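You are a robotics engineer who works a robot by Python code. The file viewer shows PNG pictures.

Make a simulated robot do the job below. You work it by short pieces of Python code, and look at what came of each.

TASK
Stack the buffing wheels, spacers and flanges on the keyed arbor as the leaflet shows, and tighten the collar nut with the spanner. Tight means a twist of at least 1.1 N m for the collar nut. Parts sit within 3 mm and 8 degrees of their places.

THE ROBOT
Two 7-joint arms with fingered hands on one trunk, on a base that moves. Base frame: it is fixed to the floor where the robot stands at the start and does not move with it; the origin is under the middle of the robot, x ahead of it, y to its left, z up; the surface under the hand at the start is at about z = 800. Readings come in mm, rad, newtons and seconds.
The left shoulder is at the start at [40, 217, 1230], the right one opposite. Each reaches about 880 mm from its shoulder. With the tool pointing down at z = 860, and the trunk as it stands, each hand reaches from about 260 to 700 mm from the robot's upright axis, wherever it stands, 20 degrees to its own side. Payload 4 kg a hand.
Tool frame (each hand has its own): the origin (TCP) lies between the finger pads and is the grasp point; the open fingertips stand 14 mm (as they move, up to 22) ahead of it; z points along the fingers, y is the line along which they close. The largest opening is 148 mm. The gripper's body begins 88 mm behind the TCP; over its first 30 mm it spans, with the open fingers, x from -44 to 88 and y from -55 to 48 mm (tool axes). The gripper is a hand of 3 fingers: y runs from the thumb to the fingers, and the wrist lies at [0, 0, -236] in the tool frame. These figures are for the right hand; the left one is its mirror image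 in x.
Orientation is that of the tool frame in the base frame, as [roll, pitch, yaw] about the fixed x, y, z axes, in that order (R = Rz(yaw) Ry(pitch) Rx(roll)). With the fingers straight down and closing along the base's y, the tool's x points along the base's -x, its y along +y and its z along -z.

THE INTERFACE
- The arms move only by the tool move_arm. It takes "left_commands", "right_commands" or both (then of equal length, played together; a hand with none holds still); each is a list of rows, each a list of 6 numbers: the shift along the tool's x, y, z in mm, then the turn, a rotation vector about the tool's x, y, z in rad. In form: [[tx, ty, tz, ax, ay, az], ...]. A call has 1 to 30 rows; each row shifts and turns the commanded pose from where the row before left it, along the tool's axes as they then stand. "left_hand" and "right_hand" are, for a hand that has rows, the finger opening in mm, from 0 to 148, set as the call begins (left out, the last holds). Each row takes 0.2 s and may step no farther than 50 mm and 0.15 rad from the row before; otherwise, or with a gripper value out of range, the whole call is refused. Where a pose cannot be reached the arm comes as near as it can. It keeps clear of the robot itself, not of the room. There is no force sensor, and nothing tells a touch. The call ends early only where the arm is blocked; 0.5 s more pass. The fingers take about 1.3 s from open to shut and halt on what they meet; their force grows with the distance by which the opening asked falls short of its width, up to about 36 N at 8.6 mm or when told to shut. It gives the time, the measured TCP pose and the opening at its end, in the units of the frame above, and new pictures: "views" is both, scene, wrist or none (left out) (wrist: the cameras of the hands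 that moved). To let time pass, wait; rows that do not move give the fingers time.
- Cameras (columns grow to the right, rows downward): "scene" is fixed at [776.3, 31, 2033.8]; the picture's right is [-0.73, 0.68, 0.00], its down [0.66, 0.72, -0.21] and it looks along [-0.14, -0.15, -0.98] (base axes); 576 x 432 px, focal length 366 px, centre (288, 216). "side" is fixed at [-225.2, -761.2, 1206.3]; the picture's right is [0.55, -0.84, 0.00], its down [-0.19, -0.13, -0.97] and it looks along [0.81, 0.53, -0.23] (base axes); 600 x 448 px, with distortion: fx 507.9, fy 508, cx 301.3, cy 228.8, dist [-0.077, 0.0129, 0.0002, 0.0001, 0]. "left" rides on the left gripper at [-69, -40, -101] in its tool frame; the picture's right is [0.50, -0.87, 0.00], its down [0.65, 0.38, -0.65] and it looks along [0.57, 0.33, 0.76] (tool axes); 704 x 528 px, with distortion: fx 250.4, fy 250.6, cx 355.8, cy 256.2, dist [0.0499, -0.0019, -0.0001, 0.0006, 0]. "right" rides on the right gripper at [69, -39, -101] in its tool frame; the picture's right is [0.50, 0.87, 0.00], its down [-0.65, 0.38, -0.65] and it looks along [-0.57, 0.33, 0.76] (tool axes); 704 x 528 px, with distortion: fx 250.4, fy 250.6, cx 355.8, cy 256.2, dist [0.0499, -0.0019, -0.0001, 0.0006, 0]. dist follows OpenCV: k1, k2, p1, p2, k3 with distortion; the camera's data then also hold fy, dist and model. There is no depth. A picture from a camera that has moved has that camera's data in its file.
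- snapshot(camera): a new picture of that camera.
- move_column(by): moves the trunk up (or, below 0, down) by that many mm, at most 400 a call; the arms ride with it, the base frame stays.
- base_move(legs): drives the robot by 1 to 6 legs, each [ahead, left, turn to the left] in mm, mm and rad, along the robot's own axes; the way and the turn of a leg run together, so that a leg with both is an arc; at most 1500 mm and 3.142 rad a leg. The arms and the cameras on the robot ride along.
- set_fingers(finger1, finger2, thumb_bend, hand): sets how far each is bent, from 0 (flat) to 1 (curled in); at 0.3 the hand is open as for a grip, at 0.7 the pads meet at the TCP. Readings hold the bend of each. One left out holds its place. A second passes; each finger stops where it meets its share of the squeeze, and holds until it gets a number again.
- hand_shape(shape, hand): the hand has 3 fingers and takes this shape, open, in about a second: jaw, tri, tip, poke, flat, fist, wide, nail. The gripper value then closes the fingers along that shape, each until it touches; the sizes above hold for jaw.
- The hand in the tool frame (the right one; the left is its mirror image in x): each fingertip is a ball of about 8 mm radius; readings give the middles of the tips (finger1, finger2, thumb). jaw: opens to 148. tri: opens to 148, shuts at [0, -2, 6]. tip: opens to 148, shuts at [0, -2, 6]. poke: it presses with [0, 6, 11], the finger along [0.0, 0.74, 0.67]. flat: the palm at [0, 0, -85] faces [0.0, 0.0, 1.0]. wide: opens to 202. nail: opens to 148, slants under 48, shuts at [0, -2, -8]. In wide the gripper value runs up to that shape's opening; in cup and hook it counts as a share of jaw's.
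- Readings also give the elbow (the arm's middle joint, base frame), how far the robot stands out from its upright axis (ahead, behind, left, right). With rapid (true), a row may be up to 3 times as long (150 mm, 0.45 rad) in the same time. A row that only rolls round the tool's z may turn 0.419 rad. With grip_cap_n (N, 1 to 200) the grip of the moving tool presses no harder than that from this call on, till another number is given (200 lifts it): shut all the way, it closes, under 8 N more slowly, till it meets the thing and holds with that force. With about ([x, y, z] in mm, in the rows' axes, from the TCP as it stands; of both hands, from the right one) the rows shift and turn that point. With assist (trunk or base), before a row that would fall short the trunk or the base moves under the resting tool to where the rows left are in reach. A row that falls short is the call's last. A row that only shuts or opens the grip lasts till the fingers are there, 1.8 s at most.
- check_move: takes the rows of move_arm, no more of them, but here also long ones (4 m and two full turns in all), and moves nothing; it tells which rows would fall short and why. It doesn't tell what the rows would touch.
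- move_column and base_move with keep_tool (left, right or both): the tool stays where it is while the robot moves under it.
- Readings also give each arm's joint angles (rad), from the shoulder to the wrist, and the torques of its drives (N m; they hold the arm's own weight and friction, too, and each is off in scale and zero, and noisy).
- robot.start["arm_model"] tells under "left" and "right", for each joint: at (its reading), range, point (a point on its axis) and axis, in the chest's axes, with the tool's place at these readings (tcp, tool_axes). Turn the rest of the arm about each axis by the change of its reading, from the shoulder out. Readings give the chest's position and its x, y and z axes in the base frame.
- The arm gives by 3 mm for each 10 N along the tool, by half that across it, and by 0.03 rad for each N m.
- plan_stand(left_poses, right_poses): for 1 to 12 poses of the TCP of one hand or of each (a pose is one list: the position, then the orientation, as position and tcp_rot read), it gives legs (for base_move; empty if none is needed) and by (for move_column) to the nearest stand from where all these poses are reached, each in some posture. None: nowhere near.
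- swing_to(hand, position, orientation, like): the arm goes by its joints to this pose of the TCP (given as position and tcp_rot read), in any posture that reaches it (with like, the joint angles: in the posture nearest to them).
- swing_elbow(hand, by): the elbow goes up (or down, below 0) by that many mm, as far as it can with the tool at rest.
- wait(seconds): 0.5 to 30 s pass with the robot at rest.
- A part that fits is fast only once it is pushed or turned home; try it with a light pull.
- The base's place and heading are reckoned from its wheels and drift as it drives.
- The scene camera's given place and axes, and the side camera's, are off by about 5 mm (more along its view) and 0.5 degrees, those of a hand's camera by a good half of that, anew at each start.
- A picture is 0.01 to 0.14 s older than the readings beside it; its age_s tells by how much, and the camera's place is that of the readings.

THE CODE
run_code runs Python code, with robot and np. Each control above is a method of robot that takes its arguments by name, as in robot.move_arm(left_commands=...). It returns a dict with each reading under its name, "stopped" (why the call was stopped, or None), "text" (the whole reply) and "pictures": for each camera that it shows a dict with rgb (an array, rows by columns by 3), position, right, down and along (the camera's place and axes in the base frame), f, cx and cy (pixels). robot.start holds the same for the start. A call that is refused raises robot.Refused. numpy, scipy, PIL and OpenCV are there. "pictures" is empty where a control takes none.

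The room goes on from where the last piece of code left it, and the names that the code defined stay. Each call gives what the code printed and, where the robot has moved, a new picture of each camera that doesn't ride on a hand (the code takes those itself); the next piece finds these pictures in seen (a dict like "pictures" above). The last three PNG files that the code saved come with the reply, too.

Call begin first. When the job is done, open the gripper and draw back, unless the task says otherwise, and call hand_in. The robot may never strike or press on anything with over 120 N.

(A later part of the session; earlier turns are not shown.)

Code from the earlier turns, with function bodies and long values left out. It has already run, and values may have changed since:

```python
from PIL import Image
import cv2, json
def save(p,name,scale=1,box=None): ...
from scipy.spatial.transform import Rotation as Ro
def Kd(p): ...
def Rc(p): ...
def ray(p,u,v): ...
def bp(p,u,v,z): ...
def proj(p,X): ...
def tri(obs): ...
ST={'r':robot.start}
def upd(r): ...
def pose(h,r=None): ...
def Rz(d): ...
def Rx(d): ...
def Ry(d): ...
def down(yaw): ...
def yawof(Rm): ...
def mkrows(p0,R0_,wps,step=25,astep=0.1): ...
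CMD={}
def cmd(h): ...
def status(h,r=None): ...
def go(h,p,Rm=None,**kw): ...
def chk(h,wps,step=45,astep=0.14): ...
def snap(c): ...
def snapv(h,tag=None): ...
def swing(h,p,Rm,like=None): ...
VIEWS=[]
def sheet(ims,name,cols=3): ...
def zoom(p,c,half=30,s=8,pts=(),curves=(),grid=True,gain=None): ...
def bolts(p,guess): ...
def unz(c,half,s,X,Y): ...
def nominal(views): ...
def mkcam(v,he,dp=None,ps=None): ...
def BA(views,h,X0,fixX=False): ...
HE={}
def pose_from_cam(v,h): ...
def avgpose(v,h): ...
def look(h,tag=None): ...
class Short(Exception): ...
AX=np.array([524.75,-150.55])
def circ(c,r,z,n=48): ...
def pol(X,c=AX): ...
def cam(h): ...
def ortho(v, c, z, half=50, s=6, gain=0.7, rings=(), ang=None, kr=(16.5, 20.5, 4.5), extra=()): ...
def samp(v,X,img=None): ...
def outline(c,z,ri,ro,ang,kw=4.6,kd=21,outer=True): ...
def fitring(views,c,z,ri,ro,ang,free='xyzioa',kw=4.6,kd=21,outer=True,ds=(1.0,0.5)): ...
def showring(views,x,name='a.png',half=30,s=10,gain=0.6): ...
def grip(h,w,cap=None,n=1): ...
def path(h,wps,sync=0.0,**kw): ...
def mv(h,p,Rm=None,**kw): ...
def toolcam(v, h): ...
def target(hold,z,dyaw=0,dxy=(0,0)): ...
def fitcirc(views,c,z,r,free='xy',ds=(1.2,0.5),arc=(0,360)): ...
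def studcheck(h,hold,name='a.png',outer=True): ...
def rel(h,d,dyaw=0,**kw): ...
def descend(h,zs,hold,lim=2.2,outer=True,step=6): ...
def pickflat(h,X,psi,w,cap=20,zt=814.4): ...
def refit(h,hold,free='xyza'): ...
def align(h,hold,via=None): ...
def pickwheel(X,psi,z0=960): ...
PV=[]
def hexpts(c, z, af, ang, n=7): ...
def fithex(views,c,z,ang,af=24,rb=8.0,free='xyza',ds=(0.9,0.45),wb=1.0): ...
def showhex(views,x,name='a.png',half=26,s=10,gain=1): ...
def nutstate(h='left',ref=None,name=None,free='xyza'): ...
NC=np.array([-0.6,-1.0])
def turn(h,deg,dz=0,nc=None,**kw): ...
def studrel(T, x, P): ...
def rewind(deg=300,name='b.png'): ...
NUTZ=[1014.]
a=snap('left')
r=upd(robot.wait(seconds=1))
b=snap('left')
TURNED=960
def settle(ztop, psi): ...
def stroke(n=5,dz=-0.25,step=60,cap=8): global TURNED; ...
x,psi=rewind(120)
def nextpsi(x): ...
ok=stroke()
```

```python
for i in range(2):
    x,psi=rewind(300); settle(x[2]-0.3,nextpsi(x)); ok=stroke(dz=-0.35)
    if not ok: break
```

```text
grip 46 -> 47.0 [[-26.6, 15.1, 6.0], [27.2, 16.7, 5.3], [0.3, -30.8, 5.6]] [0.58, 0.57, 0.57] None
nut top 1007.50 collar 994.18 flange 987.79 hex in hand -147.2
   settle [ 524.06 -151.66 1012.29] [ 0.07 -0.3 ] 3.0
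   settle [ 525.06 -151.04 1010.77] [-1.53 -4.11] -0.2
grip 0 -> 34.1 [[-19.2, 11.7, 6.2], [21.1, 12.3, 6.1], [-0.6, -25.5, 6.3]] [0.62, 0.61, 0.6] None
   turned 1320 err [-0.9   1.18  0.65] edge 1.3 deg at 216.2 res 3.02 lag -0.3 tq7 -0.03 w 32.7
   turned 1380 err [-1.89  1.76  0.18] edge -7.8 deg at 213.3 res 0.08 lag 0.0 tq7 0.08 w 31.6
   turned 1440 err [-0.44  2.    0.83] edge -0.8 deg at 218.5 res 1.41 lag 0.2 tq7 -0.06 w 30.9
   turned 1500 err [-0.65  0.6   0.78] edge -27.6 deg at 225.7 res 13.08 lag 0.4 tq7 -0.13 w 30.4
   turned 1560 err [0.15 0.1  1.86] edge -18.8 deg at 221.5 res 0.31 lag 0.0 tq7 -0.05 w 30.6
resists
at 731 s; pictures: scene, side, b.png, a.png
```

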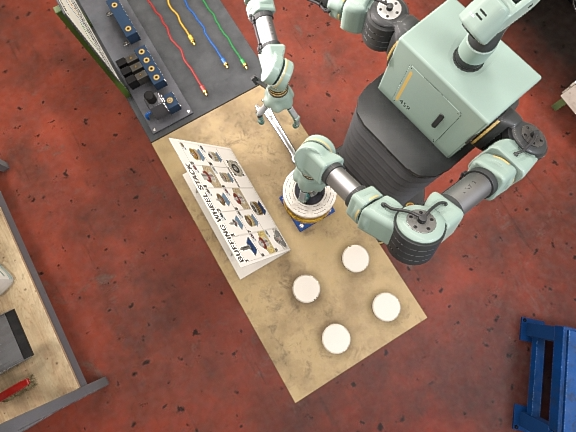

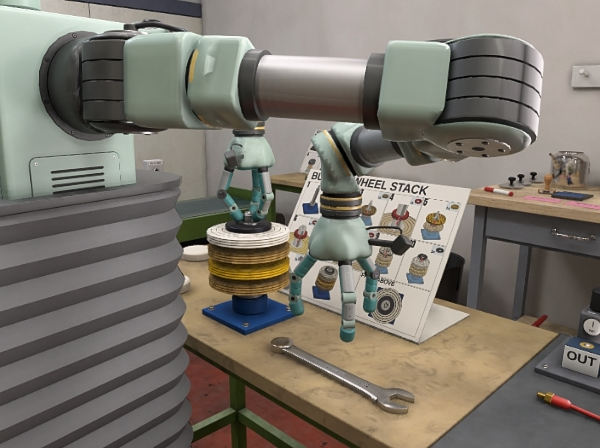

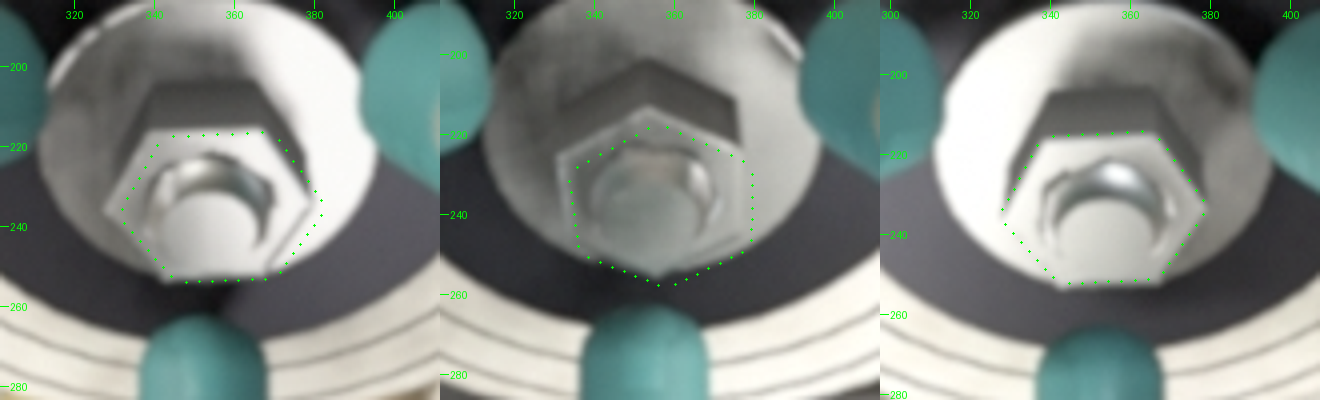

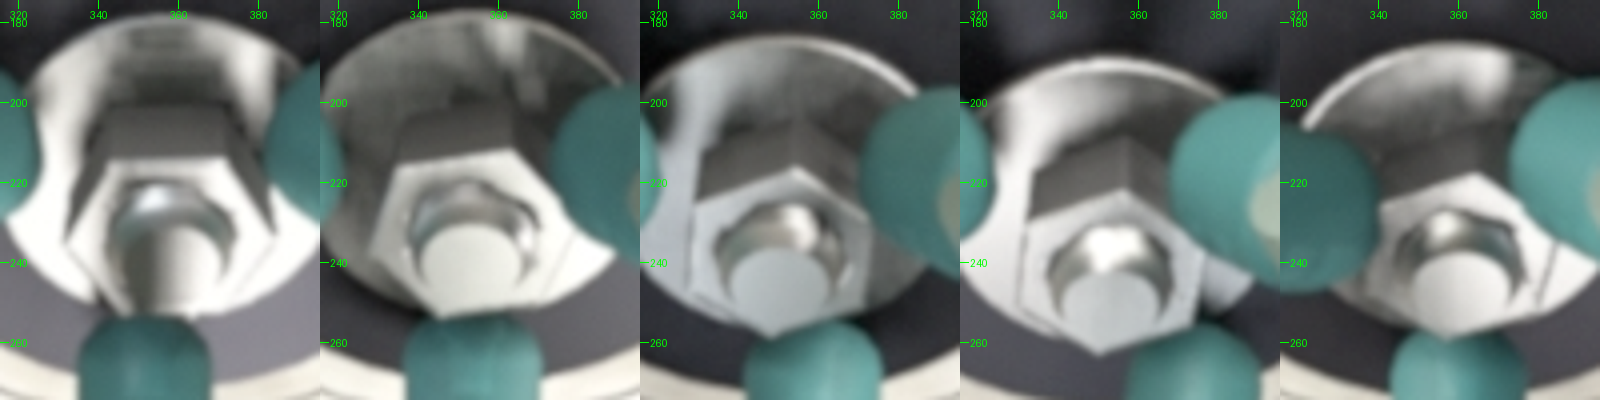

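```python
def pinned(h):
    v=snapv(h); VIEWS.pop(); v['pose']=avgpose(v,h); c=mkcam(v,HE[h])
    az=np.degrees(np.arctan2(*(c['position'][:2]-AX)[::-1]))
    s=fitcirc([c],AX,990.0,44.7,free='xy',arc=(az+70,az+290),ds=(1.5,0.5)); d=np.r_[AX-s[:2],0]
    c['position']=c['position']+d; c['pose']=(c['pose'][0]+d,c['pose'][1]); c['pin']=d; return c
def besthex(vs,z,c=AX,free='za'):
    out=[]
    imgs=[np.sqrt(v['rgb']/255.).astype(np.float32) for v in vs]
    for a in range(0,60,10):
        for zz in (z-1.5,z+1):
            x=fithex(vs,c,zz,a,free=free,wb=0); P,N=hexpts(x[:2],x[2],24,x[3])
            out.append((sum(np.mean(np.linalg.norm(samp(v,P+N*.5,im)-samp(v,P-N*.5,im),axis=1)**0.6) for v,im in zip(vs,imgs)),x))
    return max(out,key=lambda t:t[0])[1]
def rewind(name='b.png'):
    grip('left',46); vs=[]
    P,Rm=pose('left'); y=yawof(Rm); y=y if y<200 else y-360
    CMD['left']=(P,down(y)); go('left',[*(AX-Rz(y)[:2,:2]@NC),NUTZ[-1]+8],down(y),quiet=True)
    deg=160-y
    for a in (0,deg/2,deg/2):
        if a: turn('left',a,0,atol=3)
        vs.append(pinned('left'))
    x=besthex(vs,NUTZ[-1]); col=fitcirc(vs,AX,x[2]-13,23.8,free='z')
    print('nut top %.2f collar %.2f hex %.1f'%(x[2],col[2],x[3]%60),[v['pin'][:2] for v in vs]); NUTZ.append(x[2])
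    sheet([zoom(v,proj(v,[*AX,1000])[0],(65,55),4,gain=0.8,curves=[proj(v,hexpts(AX,x[2],24,x[3])[0]),proj(v,circ(AX,44.7,990)),proj(v,circ(AX,6.3,1013.8,16))]) for v in vs],name,3)
    return x
x=rewind()
```

```text
grip 46 -> 46.9 [[-26.1, 14.7, 5.1], [27.9, 15.5, 5.9], [0.0, -30.5, 6.3]] [0.58, 0.57, 0.57] None
nut top 1010.31 collar 996.95 hex 40.0 [array([1.53, 0.23]), array([-2.61,  1.86]), array([ 1.04, -1.04])]
at 742 s; pictures: scene, side, b.png
```

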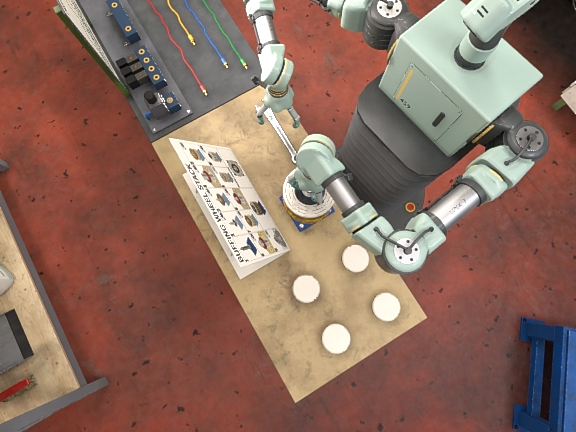

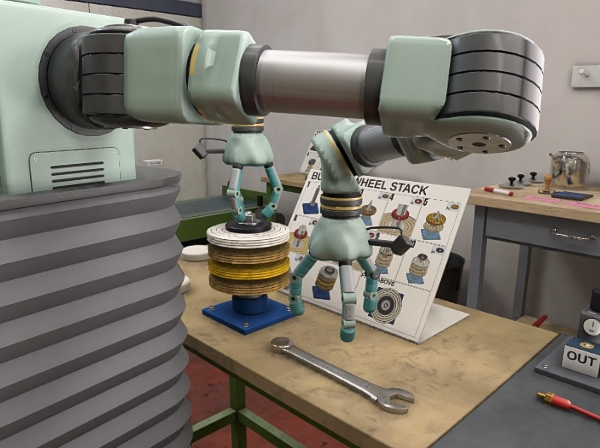

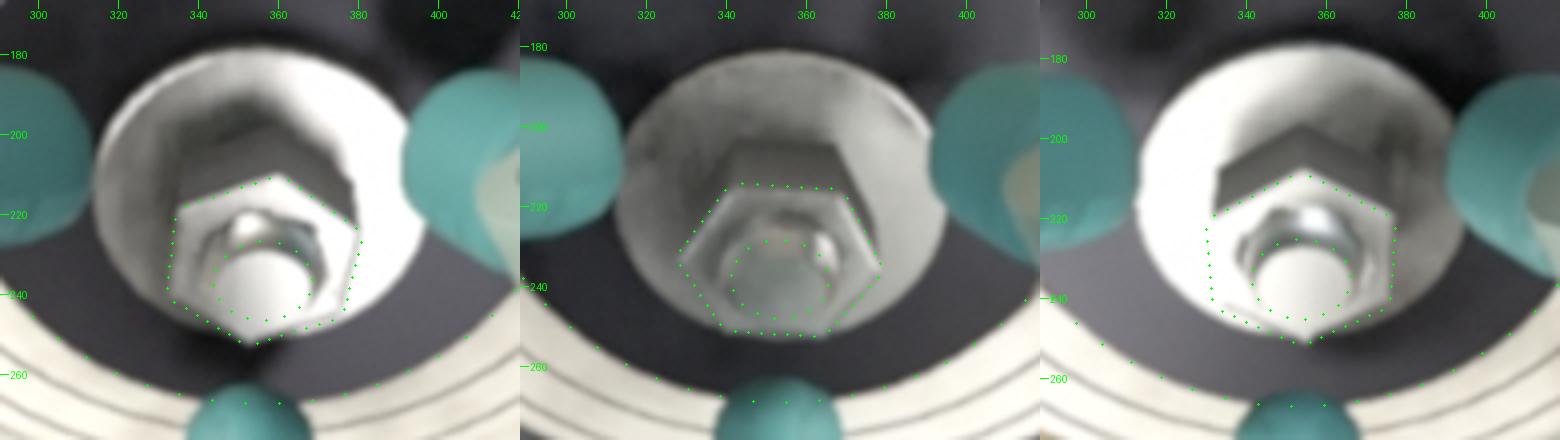

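```python
def settle(ztop,psi):
    for i in range(2):
        v=look('left'); P,Rm=v['pose']; p,_=cmd('left')
        CMD['left']=(0.4*p+0.6*P,down(yawof(Rm)))
        go('left',[*(AX-Rz(psi)[:2,:2]@NC),ztop+2.5],down(psi),quiet=True,step=5)
    print('   at',pose('left')[0])
def nextpsi(x): return 170-((170-(x[3]+150))%60)
def fullstroke(x):
    psi=nextpsi(x); settle(x[2]-2,psi); n=int((psi+140)//60)
    return stroke(n=n,dz=-0.3,cap=9)
ok=fullstroke(x)
x=rewind()
```

```text
at [ 523.6 -150.  1011.5]
grip 0 -> 21.1 [[-13.4, 7.7, 5.8], [15.8, 8.5, 5.9], [0.4, -19.1, 5.3]] [0.65, 0.65, 0.64] None
   turned 1620 err [-2.29 -1.04  0.18] edge 0.3 deg at 212.5 res 0.02 lag 0.3 tq7 -0.09 w 21.0
   turned 1680 err [-1.39 -0.05  2.34] edge -0.4 deg at 214.7 res 4.44 lag 0.2 tq7 -0.09 w 21.0
   turned 1740 err [-0.99 -0.49  1.47] edge 0.6 deg at 216.4 res 0.02 lag 0.2 tq7 0.01 w 21.7
   turned 1800 err [-0.13 -1.35  1.71] edge -1.1 deg at 217.5 res 0.06 lag 0.2 tq7 0.04 w 22.9
grip 46 -> 46.1 [[-26.0, 15.6, 5.9], [26.3, 15.5, 5.8], [0.4, -29.3, 5.9]] [0.58, 0.58, 0.57] None
nut top 1010.24 collar 997.08 hex 37.5 [array([0.85, 1.99]), array([-2.62,  1.03]), array([ 0.58, -0.15])]
at 765 s; pictures: scene, side, a.png, b.png
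```

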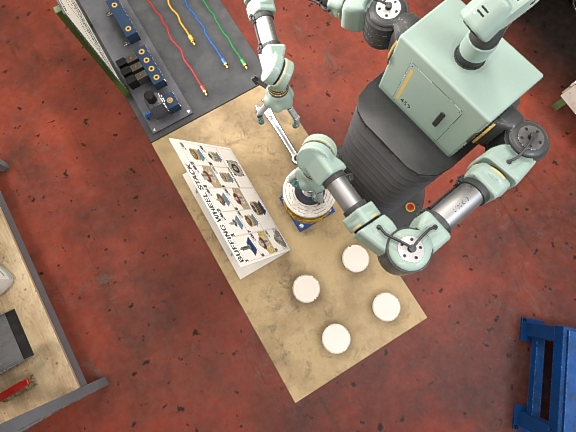

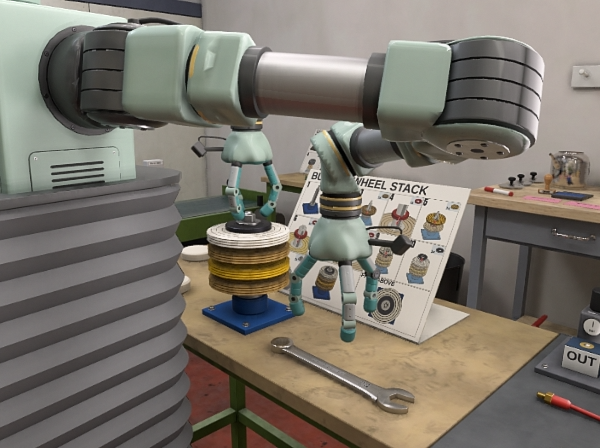

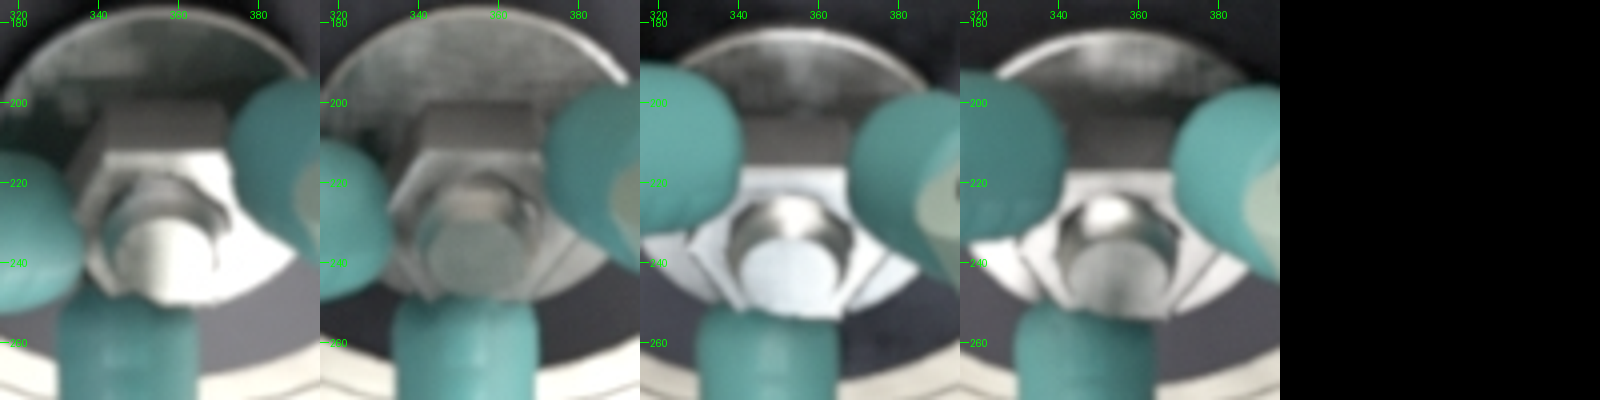

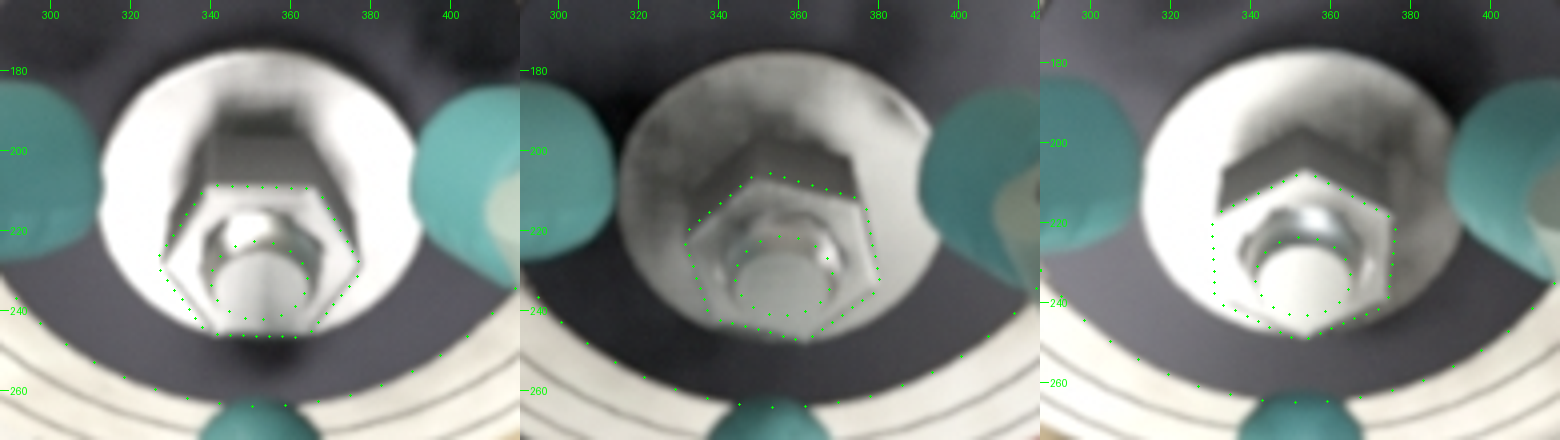

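```python
psi=nextpsi(x); settle(x[2]-2,psi)
grip('left',0,cap=12); ims=[zoom(snap('left'),(356,225),(40,50),4,gain=0.8)]
for k in range(3):
    turn('left',-8.3,0,atol=4); r=ST['r']
    lag=np.degrees(Ro.from_matrix(pose('left')[1]@CMD['left'][1].T).as_rotvec())[2]
    print(lag,r['left_joint torques'][6],r['left_grip_width'],r['left_fingertips']); ims.append(zoom(snap('left'),(356,225),(40,50),4,gain=0.8))
grip('left',46); ims.append(zoom(snap('left'),(356,225),(40,50),4,gain=0.8))
sheet(ims,'a.png',5)
x=rewind()
```

```text
at [ 524.  -150.5 1010.3]
grip 0 -> 21.9 [[-15.2, 7.6, 4.6], [14.8, 8.2, 6.9], [-0.6, -18.3, 4.7]] [0.66, 0.65, 0.63] None
0.2700781235113437 -0.18 22.0 [[-13.2, 9.3, 4.6], [16.3, 7.0, 6.2], [-0.6, -18.3, 4.7]]
0.3758217942698011 -0.15 21.2 [[-12.4, 10.2, 5.1], [16.4, 6.2, 5.7], [-0.6, -18.3, 4.7]]
0.6543713447253446 -0.24 21.9 [[-13.3, 12.7, 5.2], [16.4, 6.2, 5.7], [0.4, -18.3, 6.3]]
grip 46 -> 46.1 [[-25.8, 15.5, 5.3], [29.0, 17.2, 5.5], [0.3, -31.3, 5.9]] [0.58, 0.56, 0.58] None
grip 46 -> 45.3 [[-25.8, 15.5, 5.3], [26.4, 16.4, 6.6], [0.3, -31.3, 5.9]] [0.58, 0.57, 0.58] None
nut top 1010.02 collar 996.87 hex 39.7 [array([-0.77, -1.87]), array([ 0.26, -2.09]), array([ 1.02, -1.78])]
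at 779 s; pictures: scene, side, a.png, b.png
```

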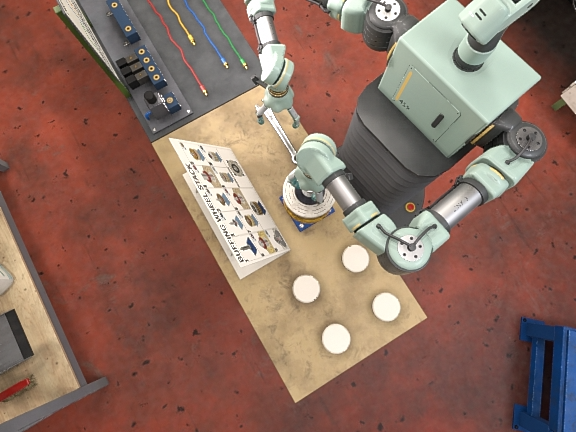

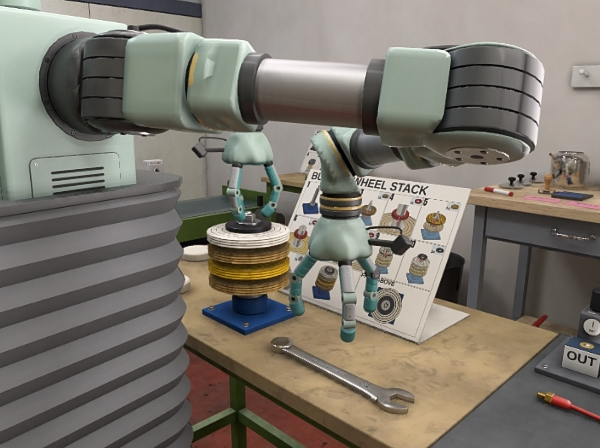

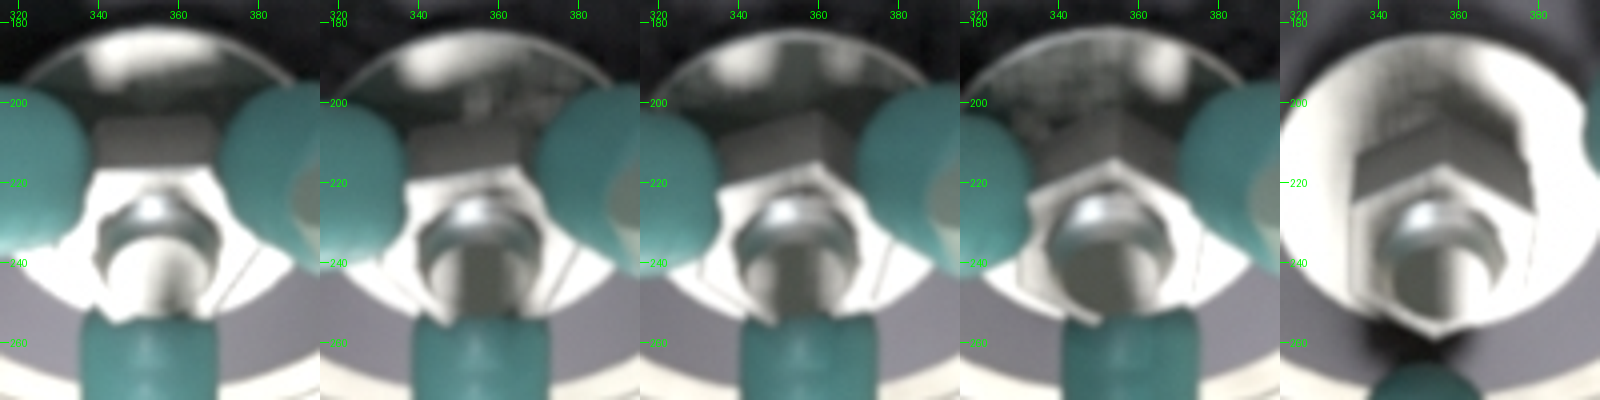

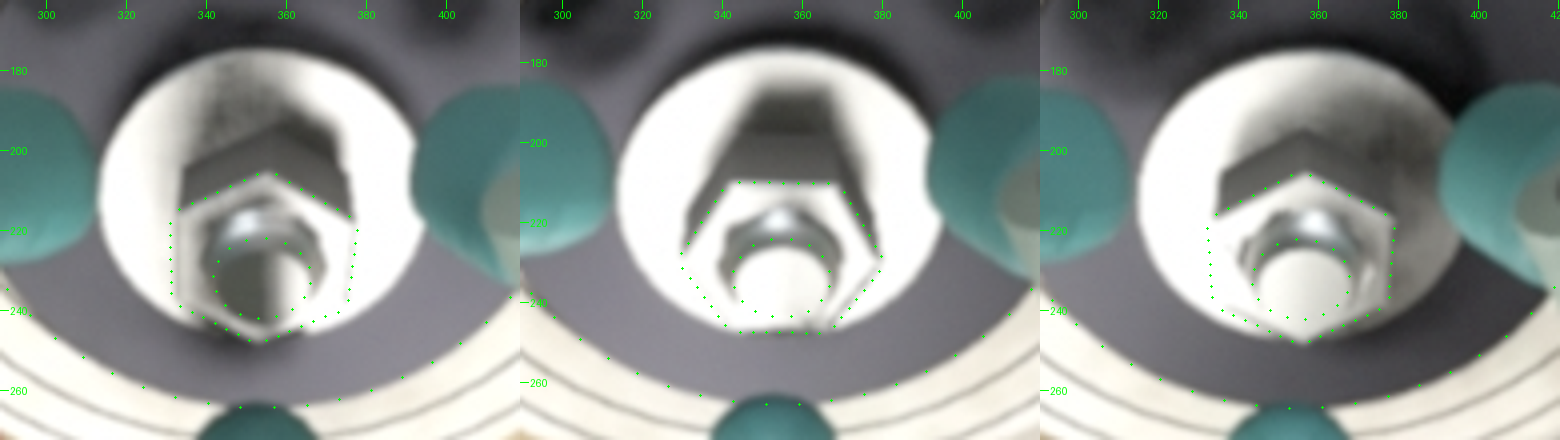

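```python
rel('left',[0,0,60],step=15,quiet=True)
mv('left',[520,100,1070],down(60),step=30,astep=0.14,quiet=True)
mv('right',[490,-400,1050],down(60),step=25,quiet=True)
upd(robot.hand_shape(shape='wide',hand='right'))
RS=Rx(45)@down(60)
print(chk('right',[([510,-330,1030],RS),([520,-255,992],RS)]))
mv('right',[510,-330,1030],RS,step=20)
mv('right',[520,-255,992],RS,step=12)
v=cam('right'); print(v['position'])
Image.fromarray(np.rot90(v['rgb'],2)).resize((1408,1056),Image.LANCZOS).save('a.png')
zoom(v,proj(v,[*AX,998])[0],(70,35),10,gain=0.75,grid=False).rotate(180).save('b.png')
```

```text
every row is in reach
right fingertips at the last pose, as now bent (base frame): [[425.0, -302.0, 961.0], [520.0, -187.0, 1074.0], [613.0, -302.0, 963.0]]
right t=789.1 p=[ 507.6 -329.8 1030. ] yaw=59.9 tilt=44.8 w=199.5 q=[1.335, 1.274, -1.389, 1.965, -1.347, 1.326, 0.621] stop=None
   err [-2.4  0.2  0. ] [-0.18 -0.03 -0.08]
right t=792.1 p=[ 521.6 -256.1  992.6] yaw=59.9 tilt=44.8 w=199.5 q=[1.299, 1.11, -1.454, 2.025, -1.442, 1.117, 0.871] stop=None
   err [ 1.6 -1.1  0.6] [-0.18 -0.03 -0.08]
[ 520.12 -382.84 1008.34]
at 793 s; pictures: scene, side, a.png, b.png
```

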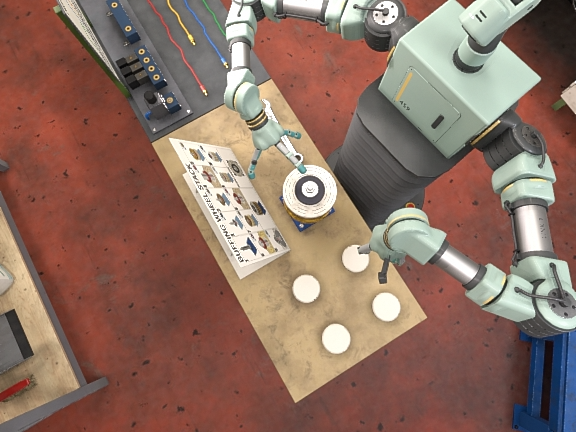

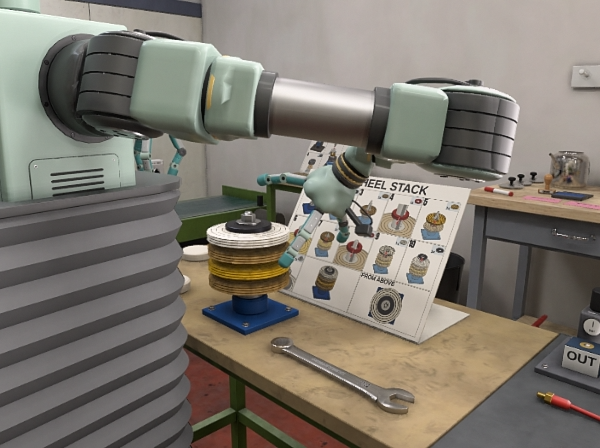

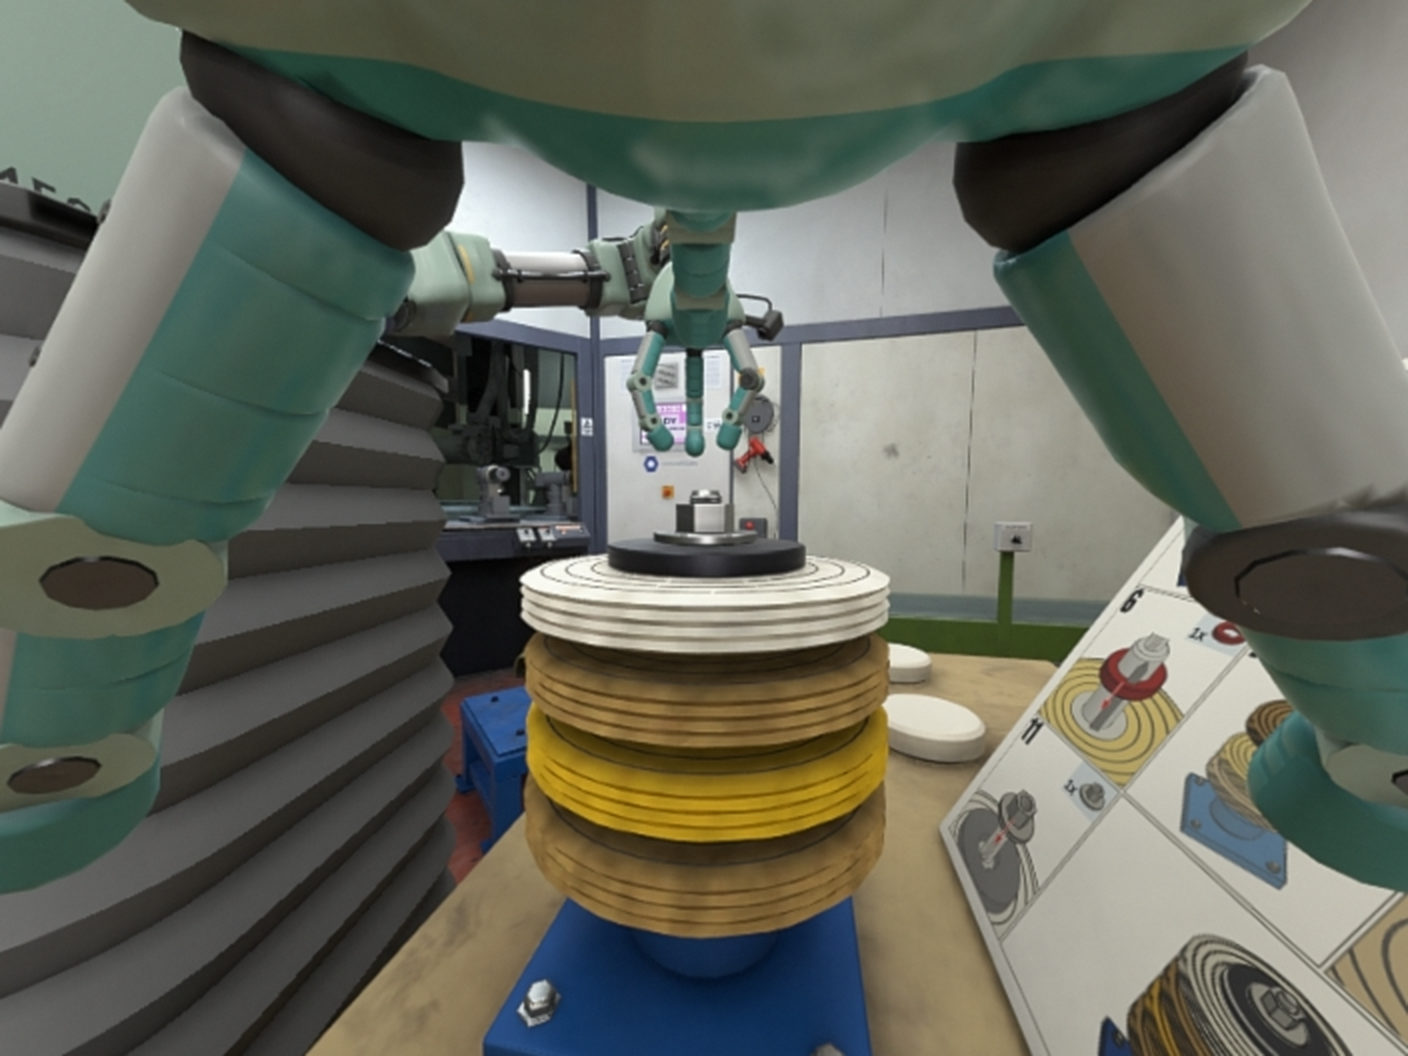

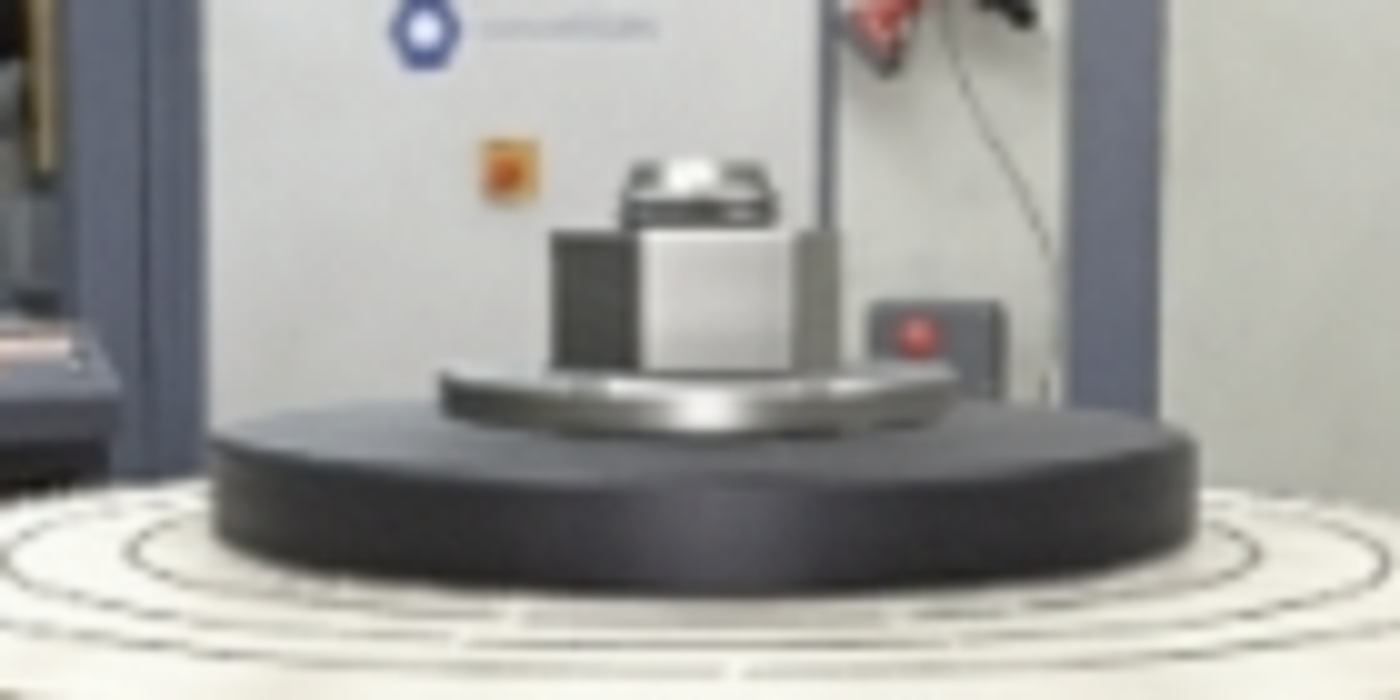

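```python
SIDE0=v
mv('right',[510,-330,1030],RS,step=15,quiet=True)
mv('right',[450,-420,1000],down(80),step=20,quiet=True)
upd(robot.hand_shape(shape='jaw',hand='right')); grip('right',110)
PW=[]
for p,y in [([385,-530,860],20),([385,-530,860],120),([385,-530,860],200),([405,-420,860],170),([420,-320,880],140),([420,-320,880],60)]:
    mv('right',p,down(y),step=20,astep=0.14,quiet=True); PW.append(cam('right'))
sheet([ortho(v,(386,-528),810,40,6.5,1.2) for v in PW[:3]]+[ortho(v,(431,-290),812,40,6.5,1.2) for v in (PW[4],PW[5],PV[0])],'a.png',3)
sheet([ortho(v,(408,-410),808,160,2.5,1.2) for v in (PW[3],PV[1])],'b.png',2)
sheet([Image.fromarray(v['rgb']).crop((100,0,620,330)) for v in PW],'c.png',3)
```

```text
grip 110 -> 109.9 [[53.9, 31.7, 5.8], [-54.4, 30.7, 6.8], [-0.1, -64.2, 6.2]] [0.41, 0.41, 0.41] None
at 816 s; pictures: scene, side, a.png, b.png, c.png
```

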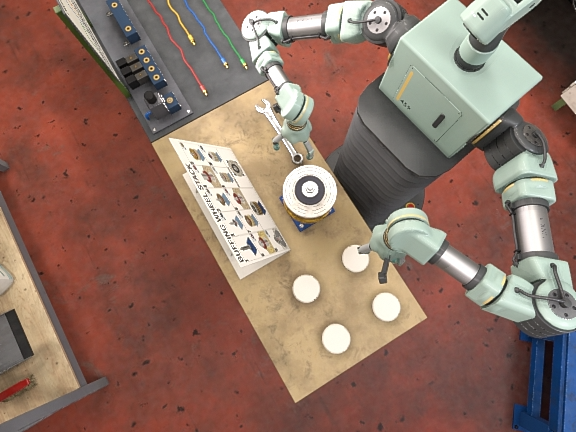

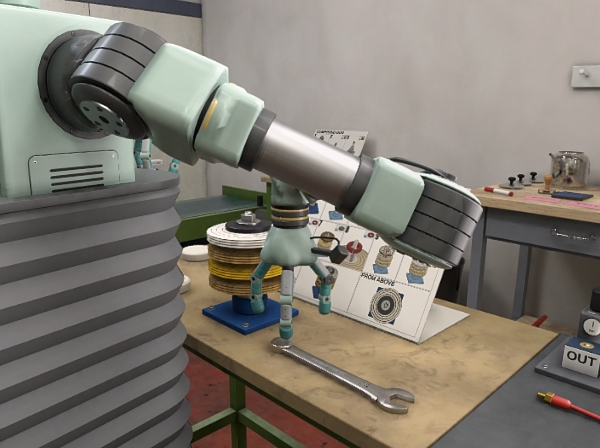

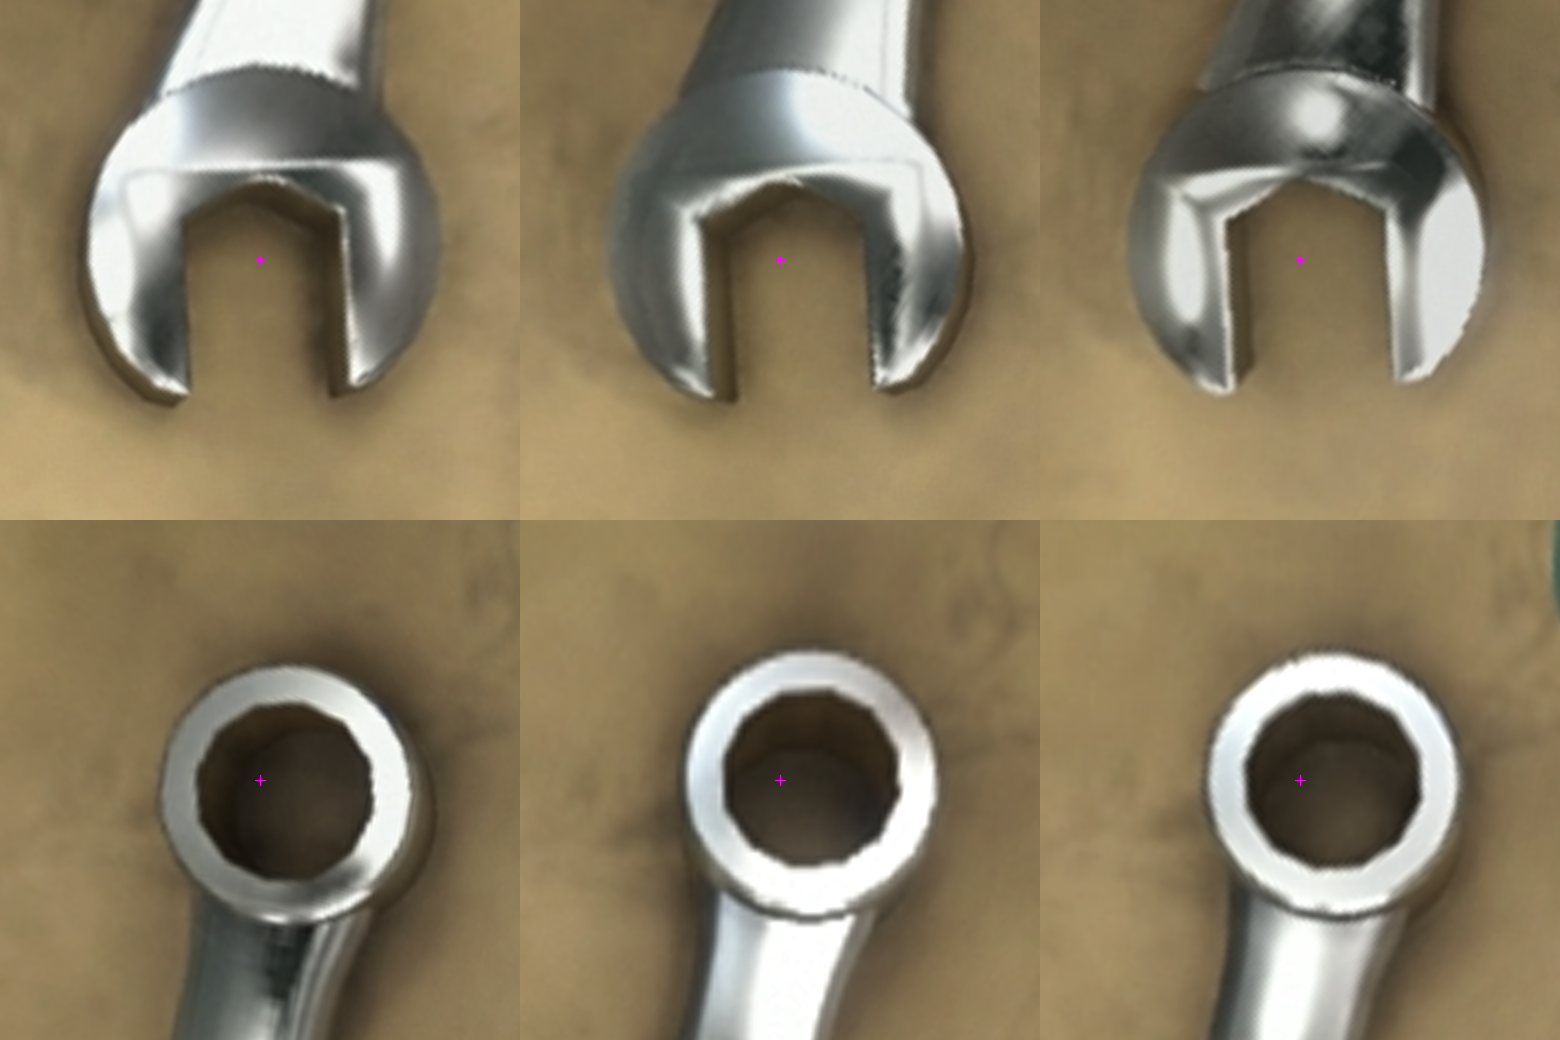

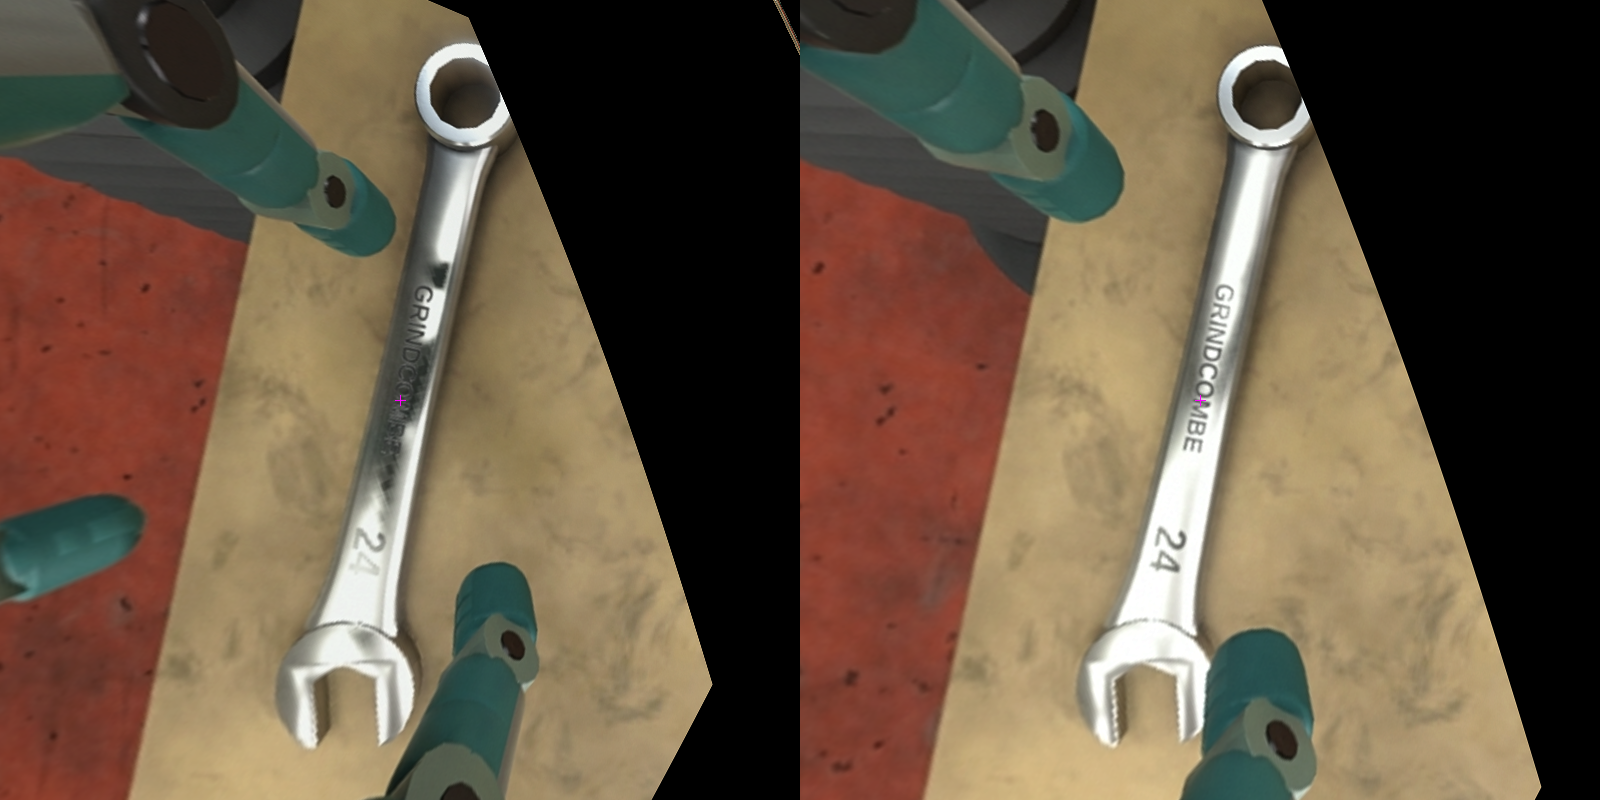

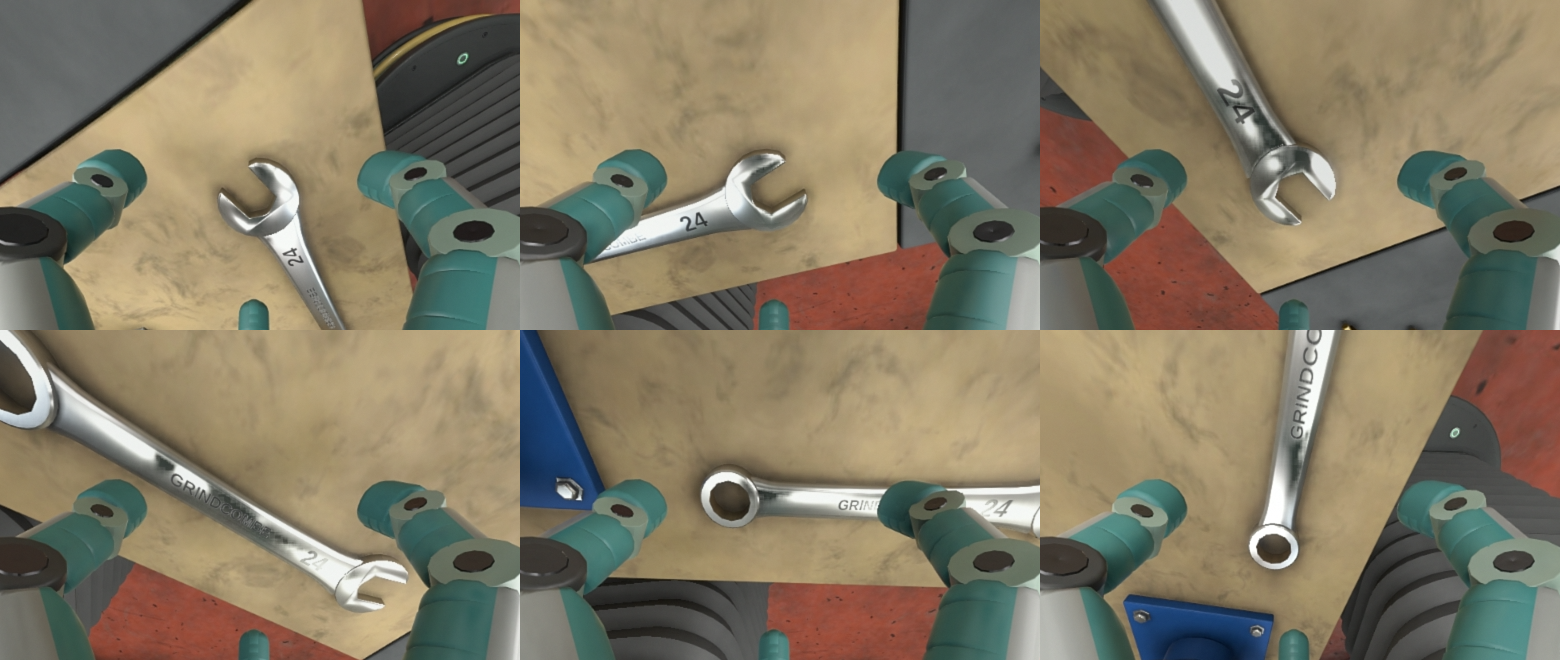

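```python
print(ST['r']['right_elbow'],ST['r']['right_joint angles'],ST['r']['left_elbow'])
mv('right',[410,-410,900],down(60),step=20,quiet=True)
r=upd(robot.swing_elbow(hand='right',by=220)); print(r['right_elbow'],r['right_joint angles'],r['stopped']); CMD.pop('right',None)
def o2w(c,half,s,X,Y): return np.array([c[0]+X/s-half,c[1]+half-Y/s])
def pix(v,c,half,s,X,Y,z): return (v,*proj(v,[*o2w(c,half,s,X,Y),z])[0])
c=(386,-528)
for nm,pts in dict(vertex=[(265,180),(789-520,181),(1303-1040,178)],Lroot=[(182,219),(700-520,219),(1225-1040,219)],Rroot=[(343,211),(862-520,212),(1386-1040,209)],Ltip=[(189,391),(710-520,393),(1233-1040,391)],Rtip=[(351,386),(873-520,387),(1396-1040,381)]).items():
    X,e=tri([pix(v,c,40,6.5,*q,810) for v,q in zip(PW[:3],pts)]); print(nm,X,np.ravel(e))
print('ring',fitcirc([PW[4],PW[5],PV[0]],(435.5,-290),814,13.7,free='xyzr'))
sheet([ortho(v,(397,-465),808,35,7,1.0) for v in (PW[0],PW[2],PW[3])]+[ortho(v,(412,-390),808,35,7,1.0) for v in (PW[3],PW[4],PW[5])],'a.png',3)
```

```text
[321.3, -577.7, 1087.6] [0.84, 0.944, -1.168, 2.417, -2.744, 2.14, 1.087] [440.7, 371.3, 1326.0]
[300.2, -617.3, 1287.7] [2.021, 1.117, -2.564, 2.4, -2.236, 1.22, 1.415] None
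vertex [ 386.8  -515.54  809.58] [ 0.1 -0.1  0.1  0.6  0.6 -0.4]
Lroot [ 374.06 -521.72  810.01] [-0.1  0.  -0.2 -0.4 -0.4  0.4]
Rroot [ 398.85 -520.39  809.69] [-0.  -0.1 -0.5 -0.3 -0.3  0.5]
Ltip [ 375.27 -548.28  809.71] [-0.4 -0.1 -0.3 -0.1 -0.3  0.2]
Rtip [ 400.31 -547.22  809.12] [-0.  -0.2 -0.5 -0.3 -0.2  0.4]
ring [ 436.03 -292.28  815.46   13.29]
at 821 s; pictures: scene, side, a.png
```

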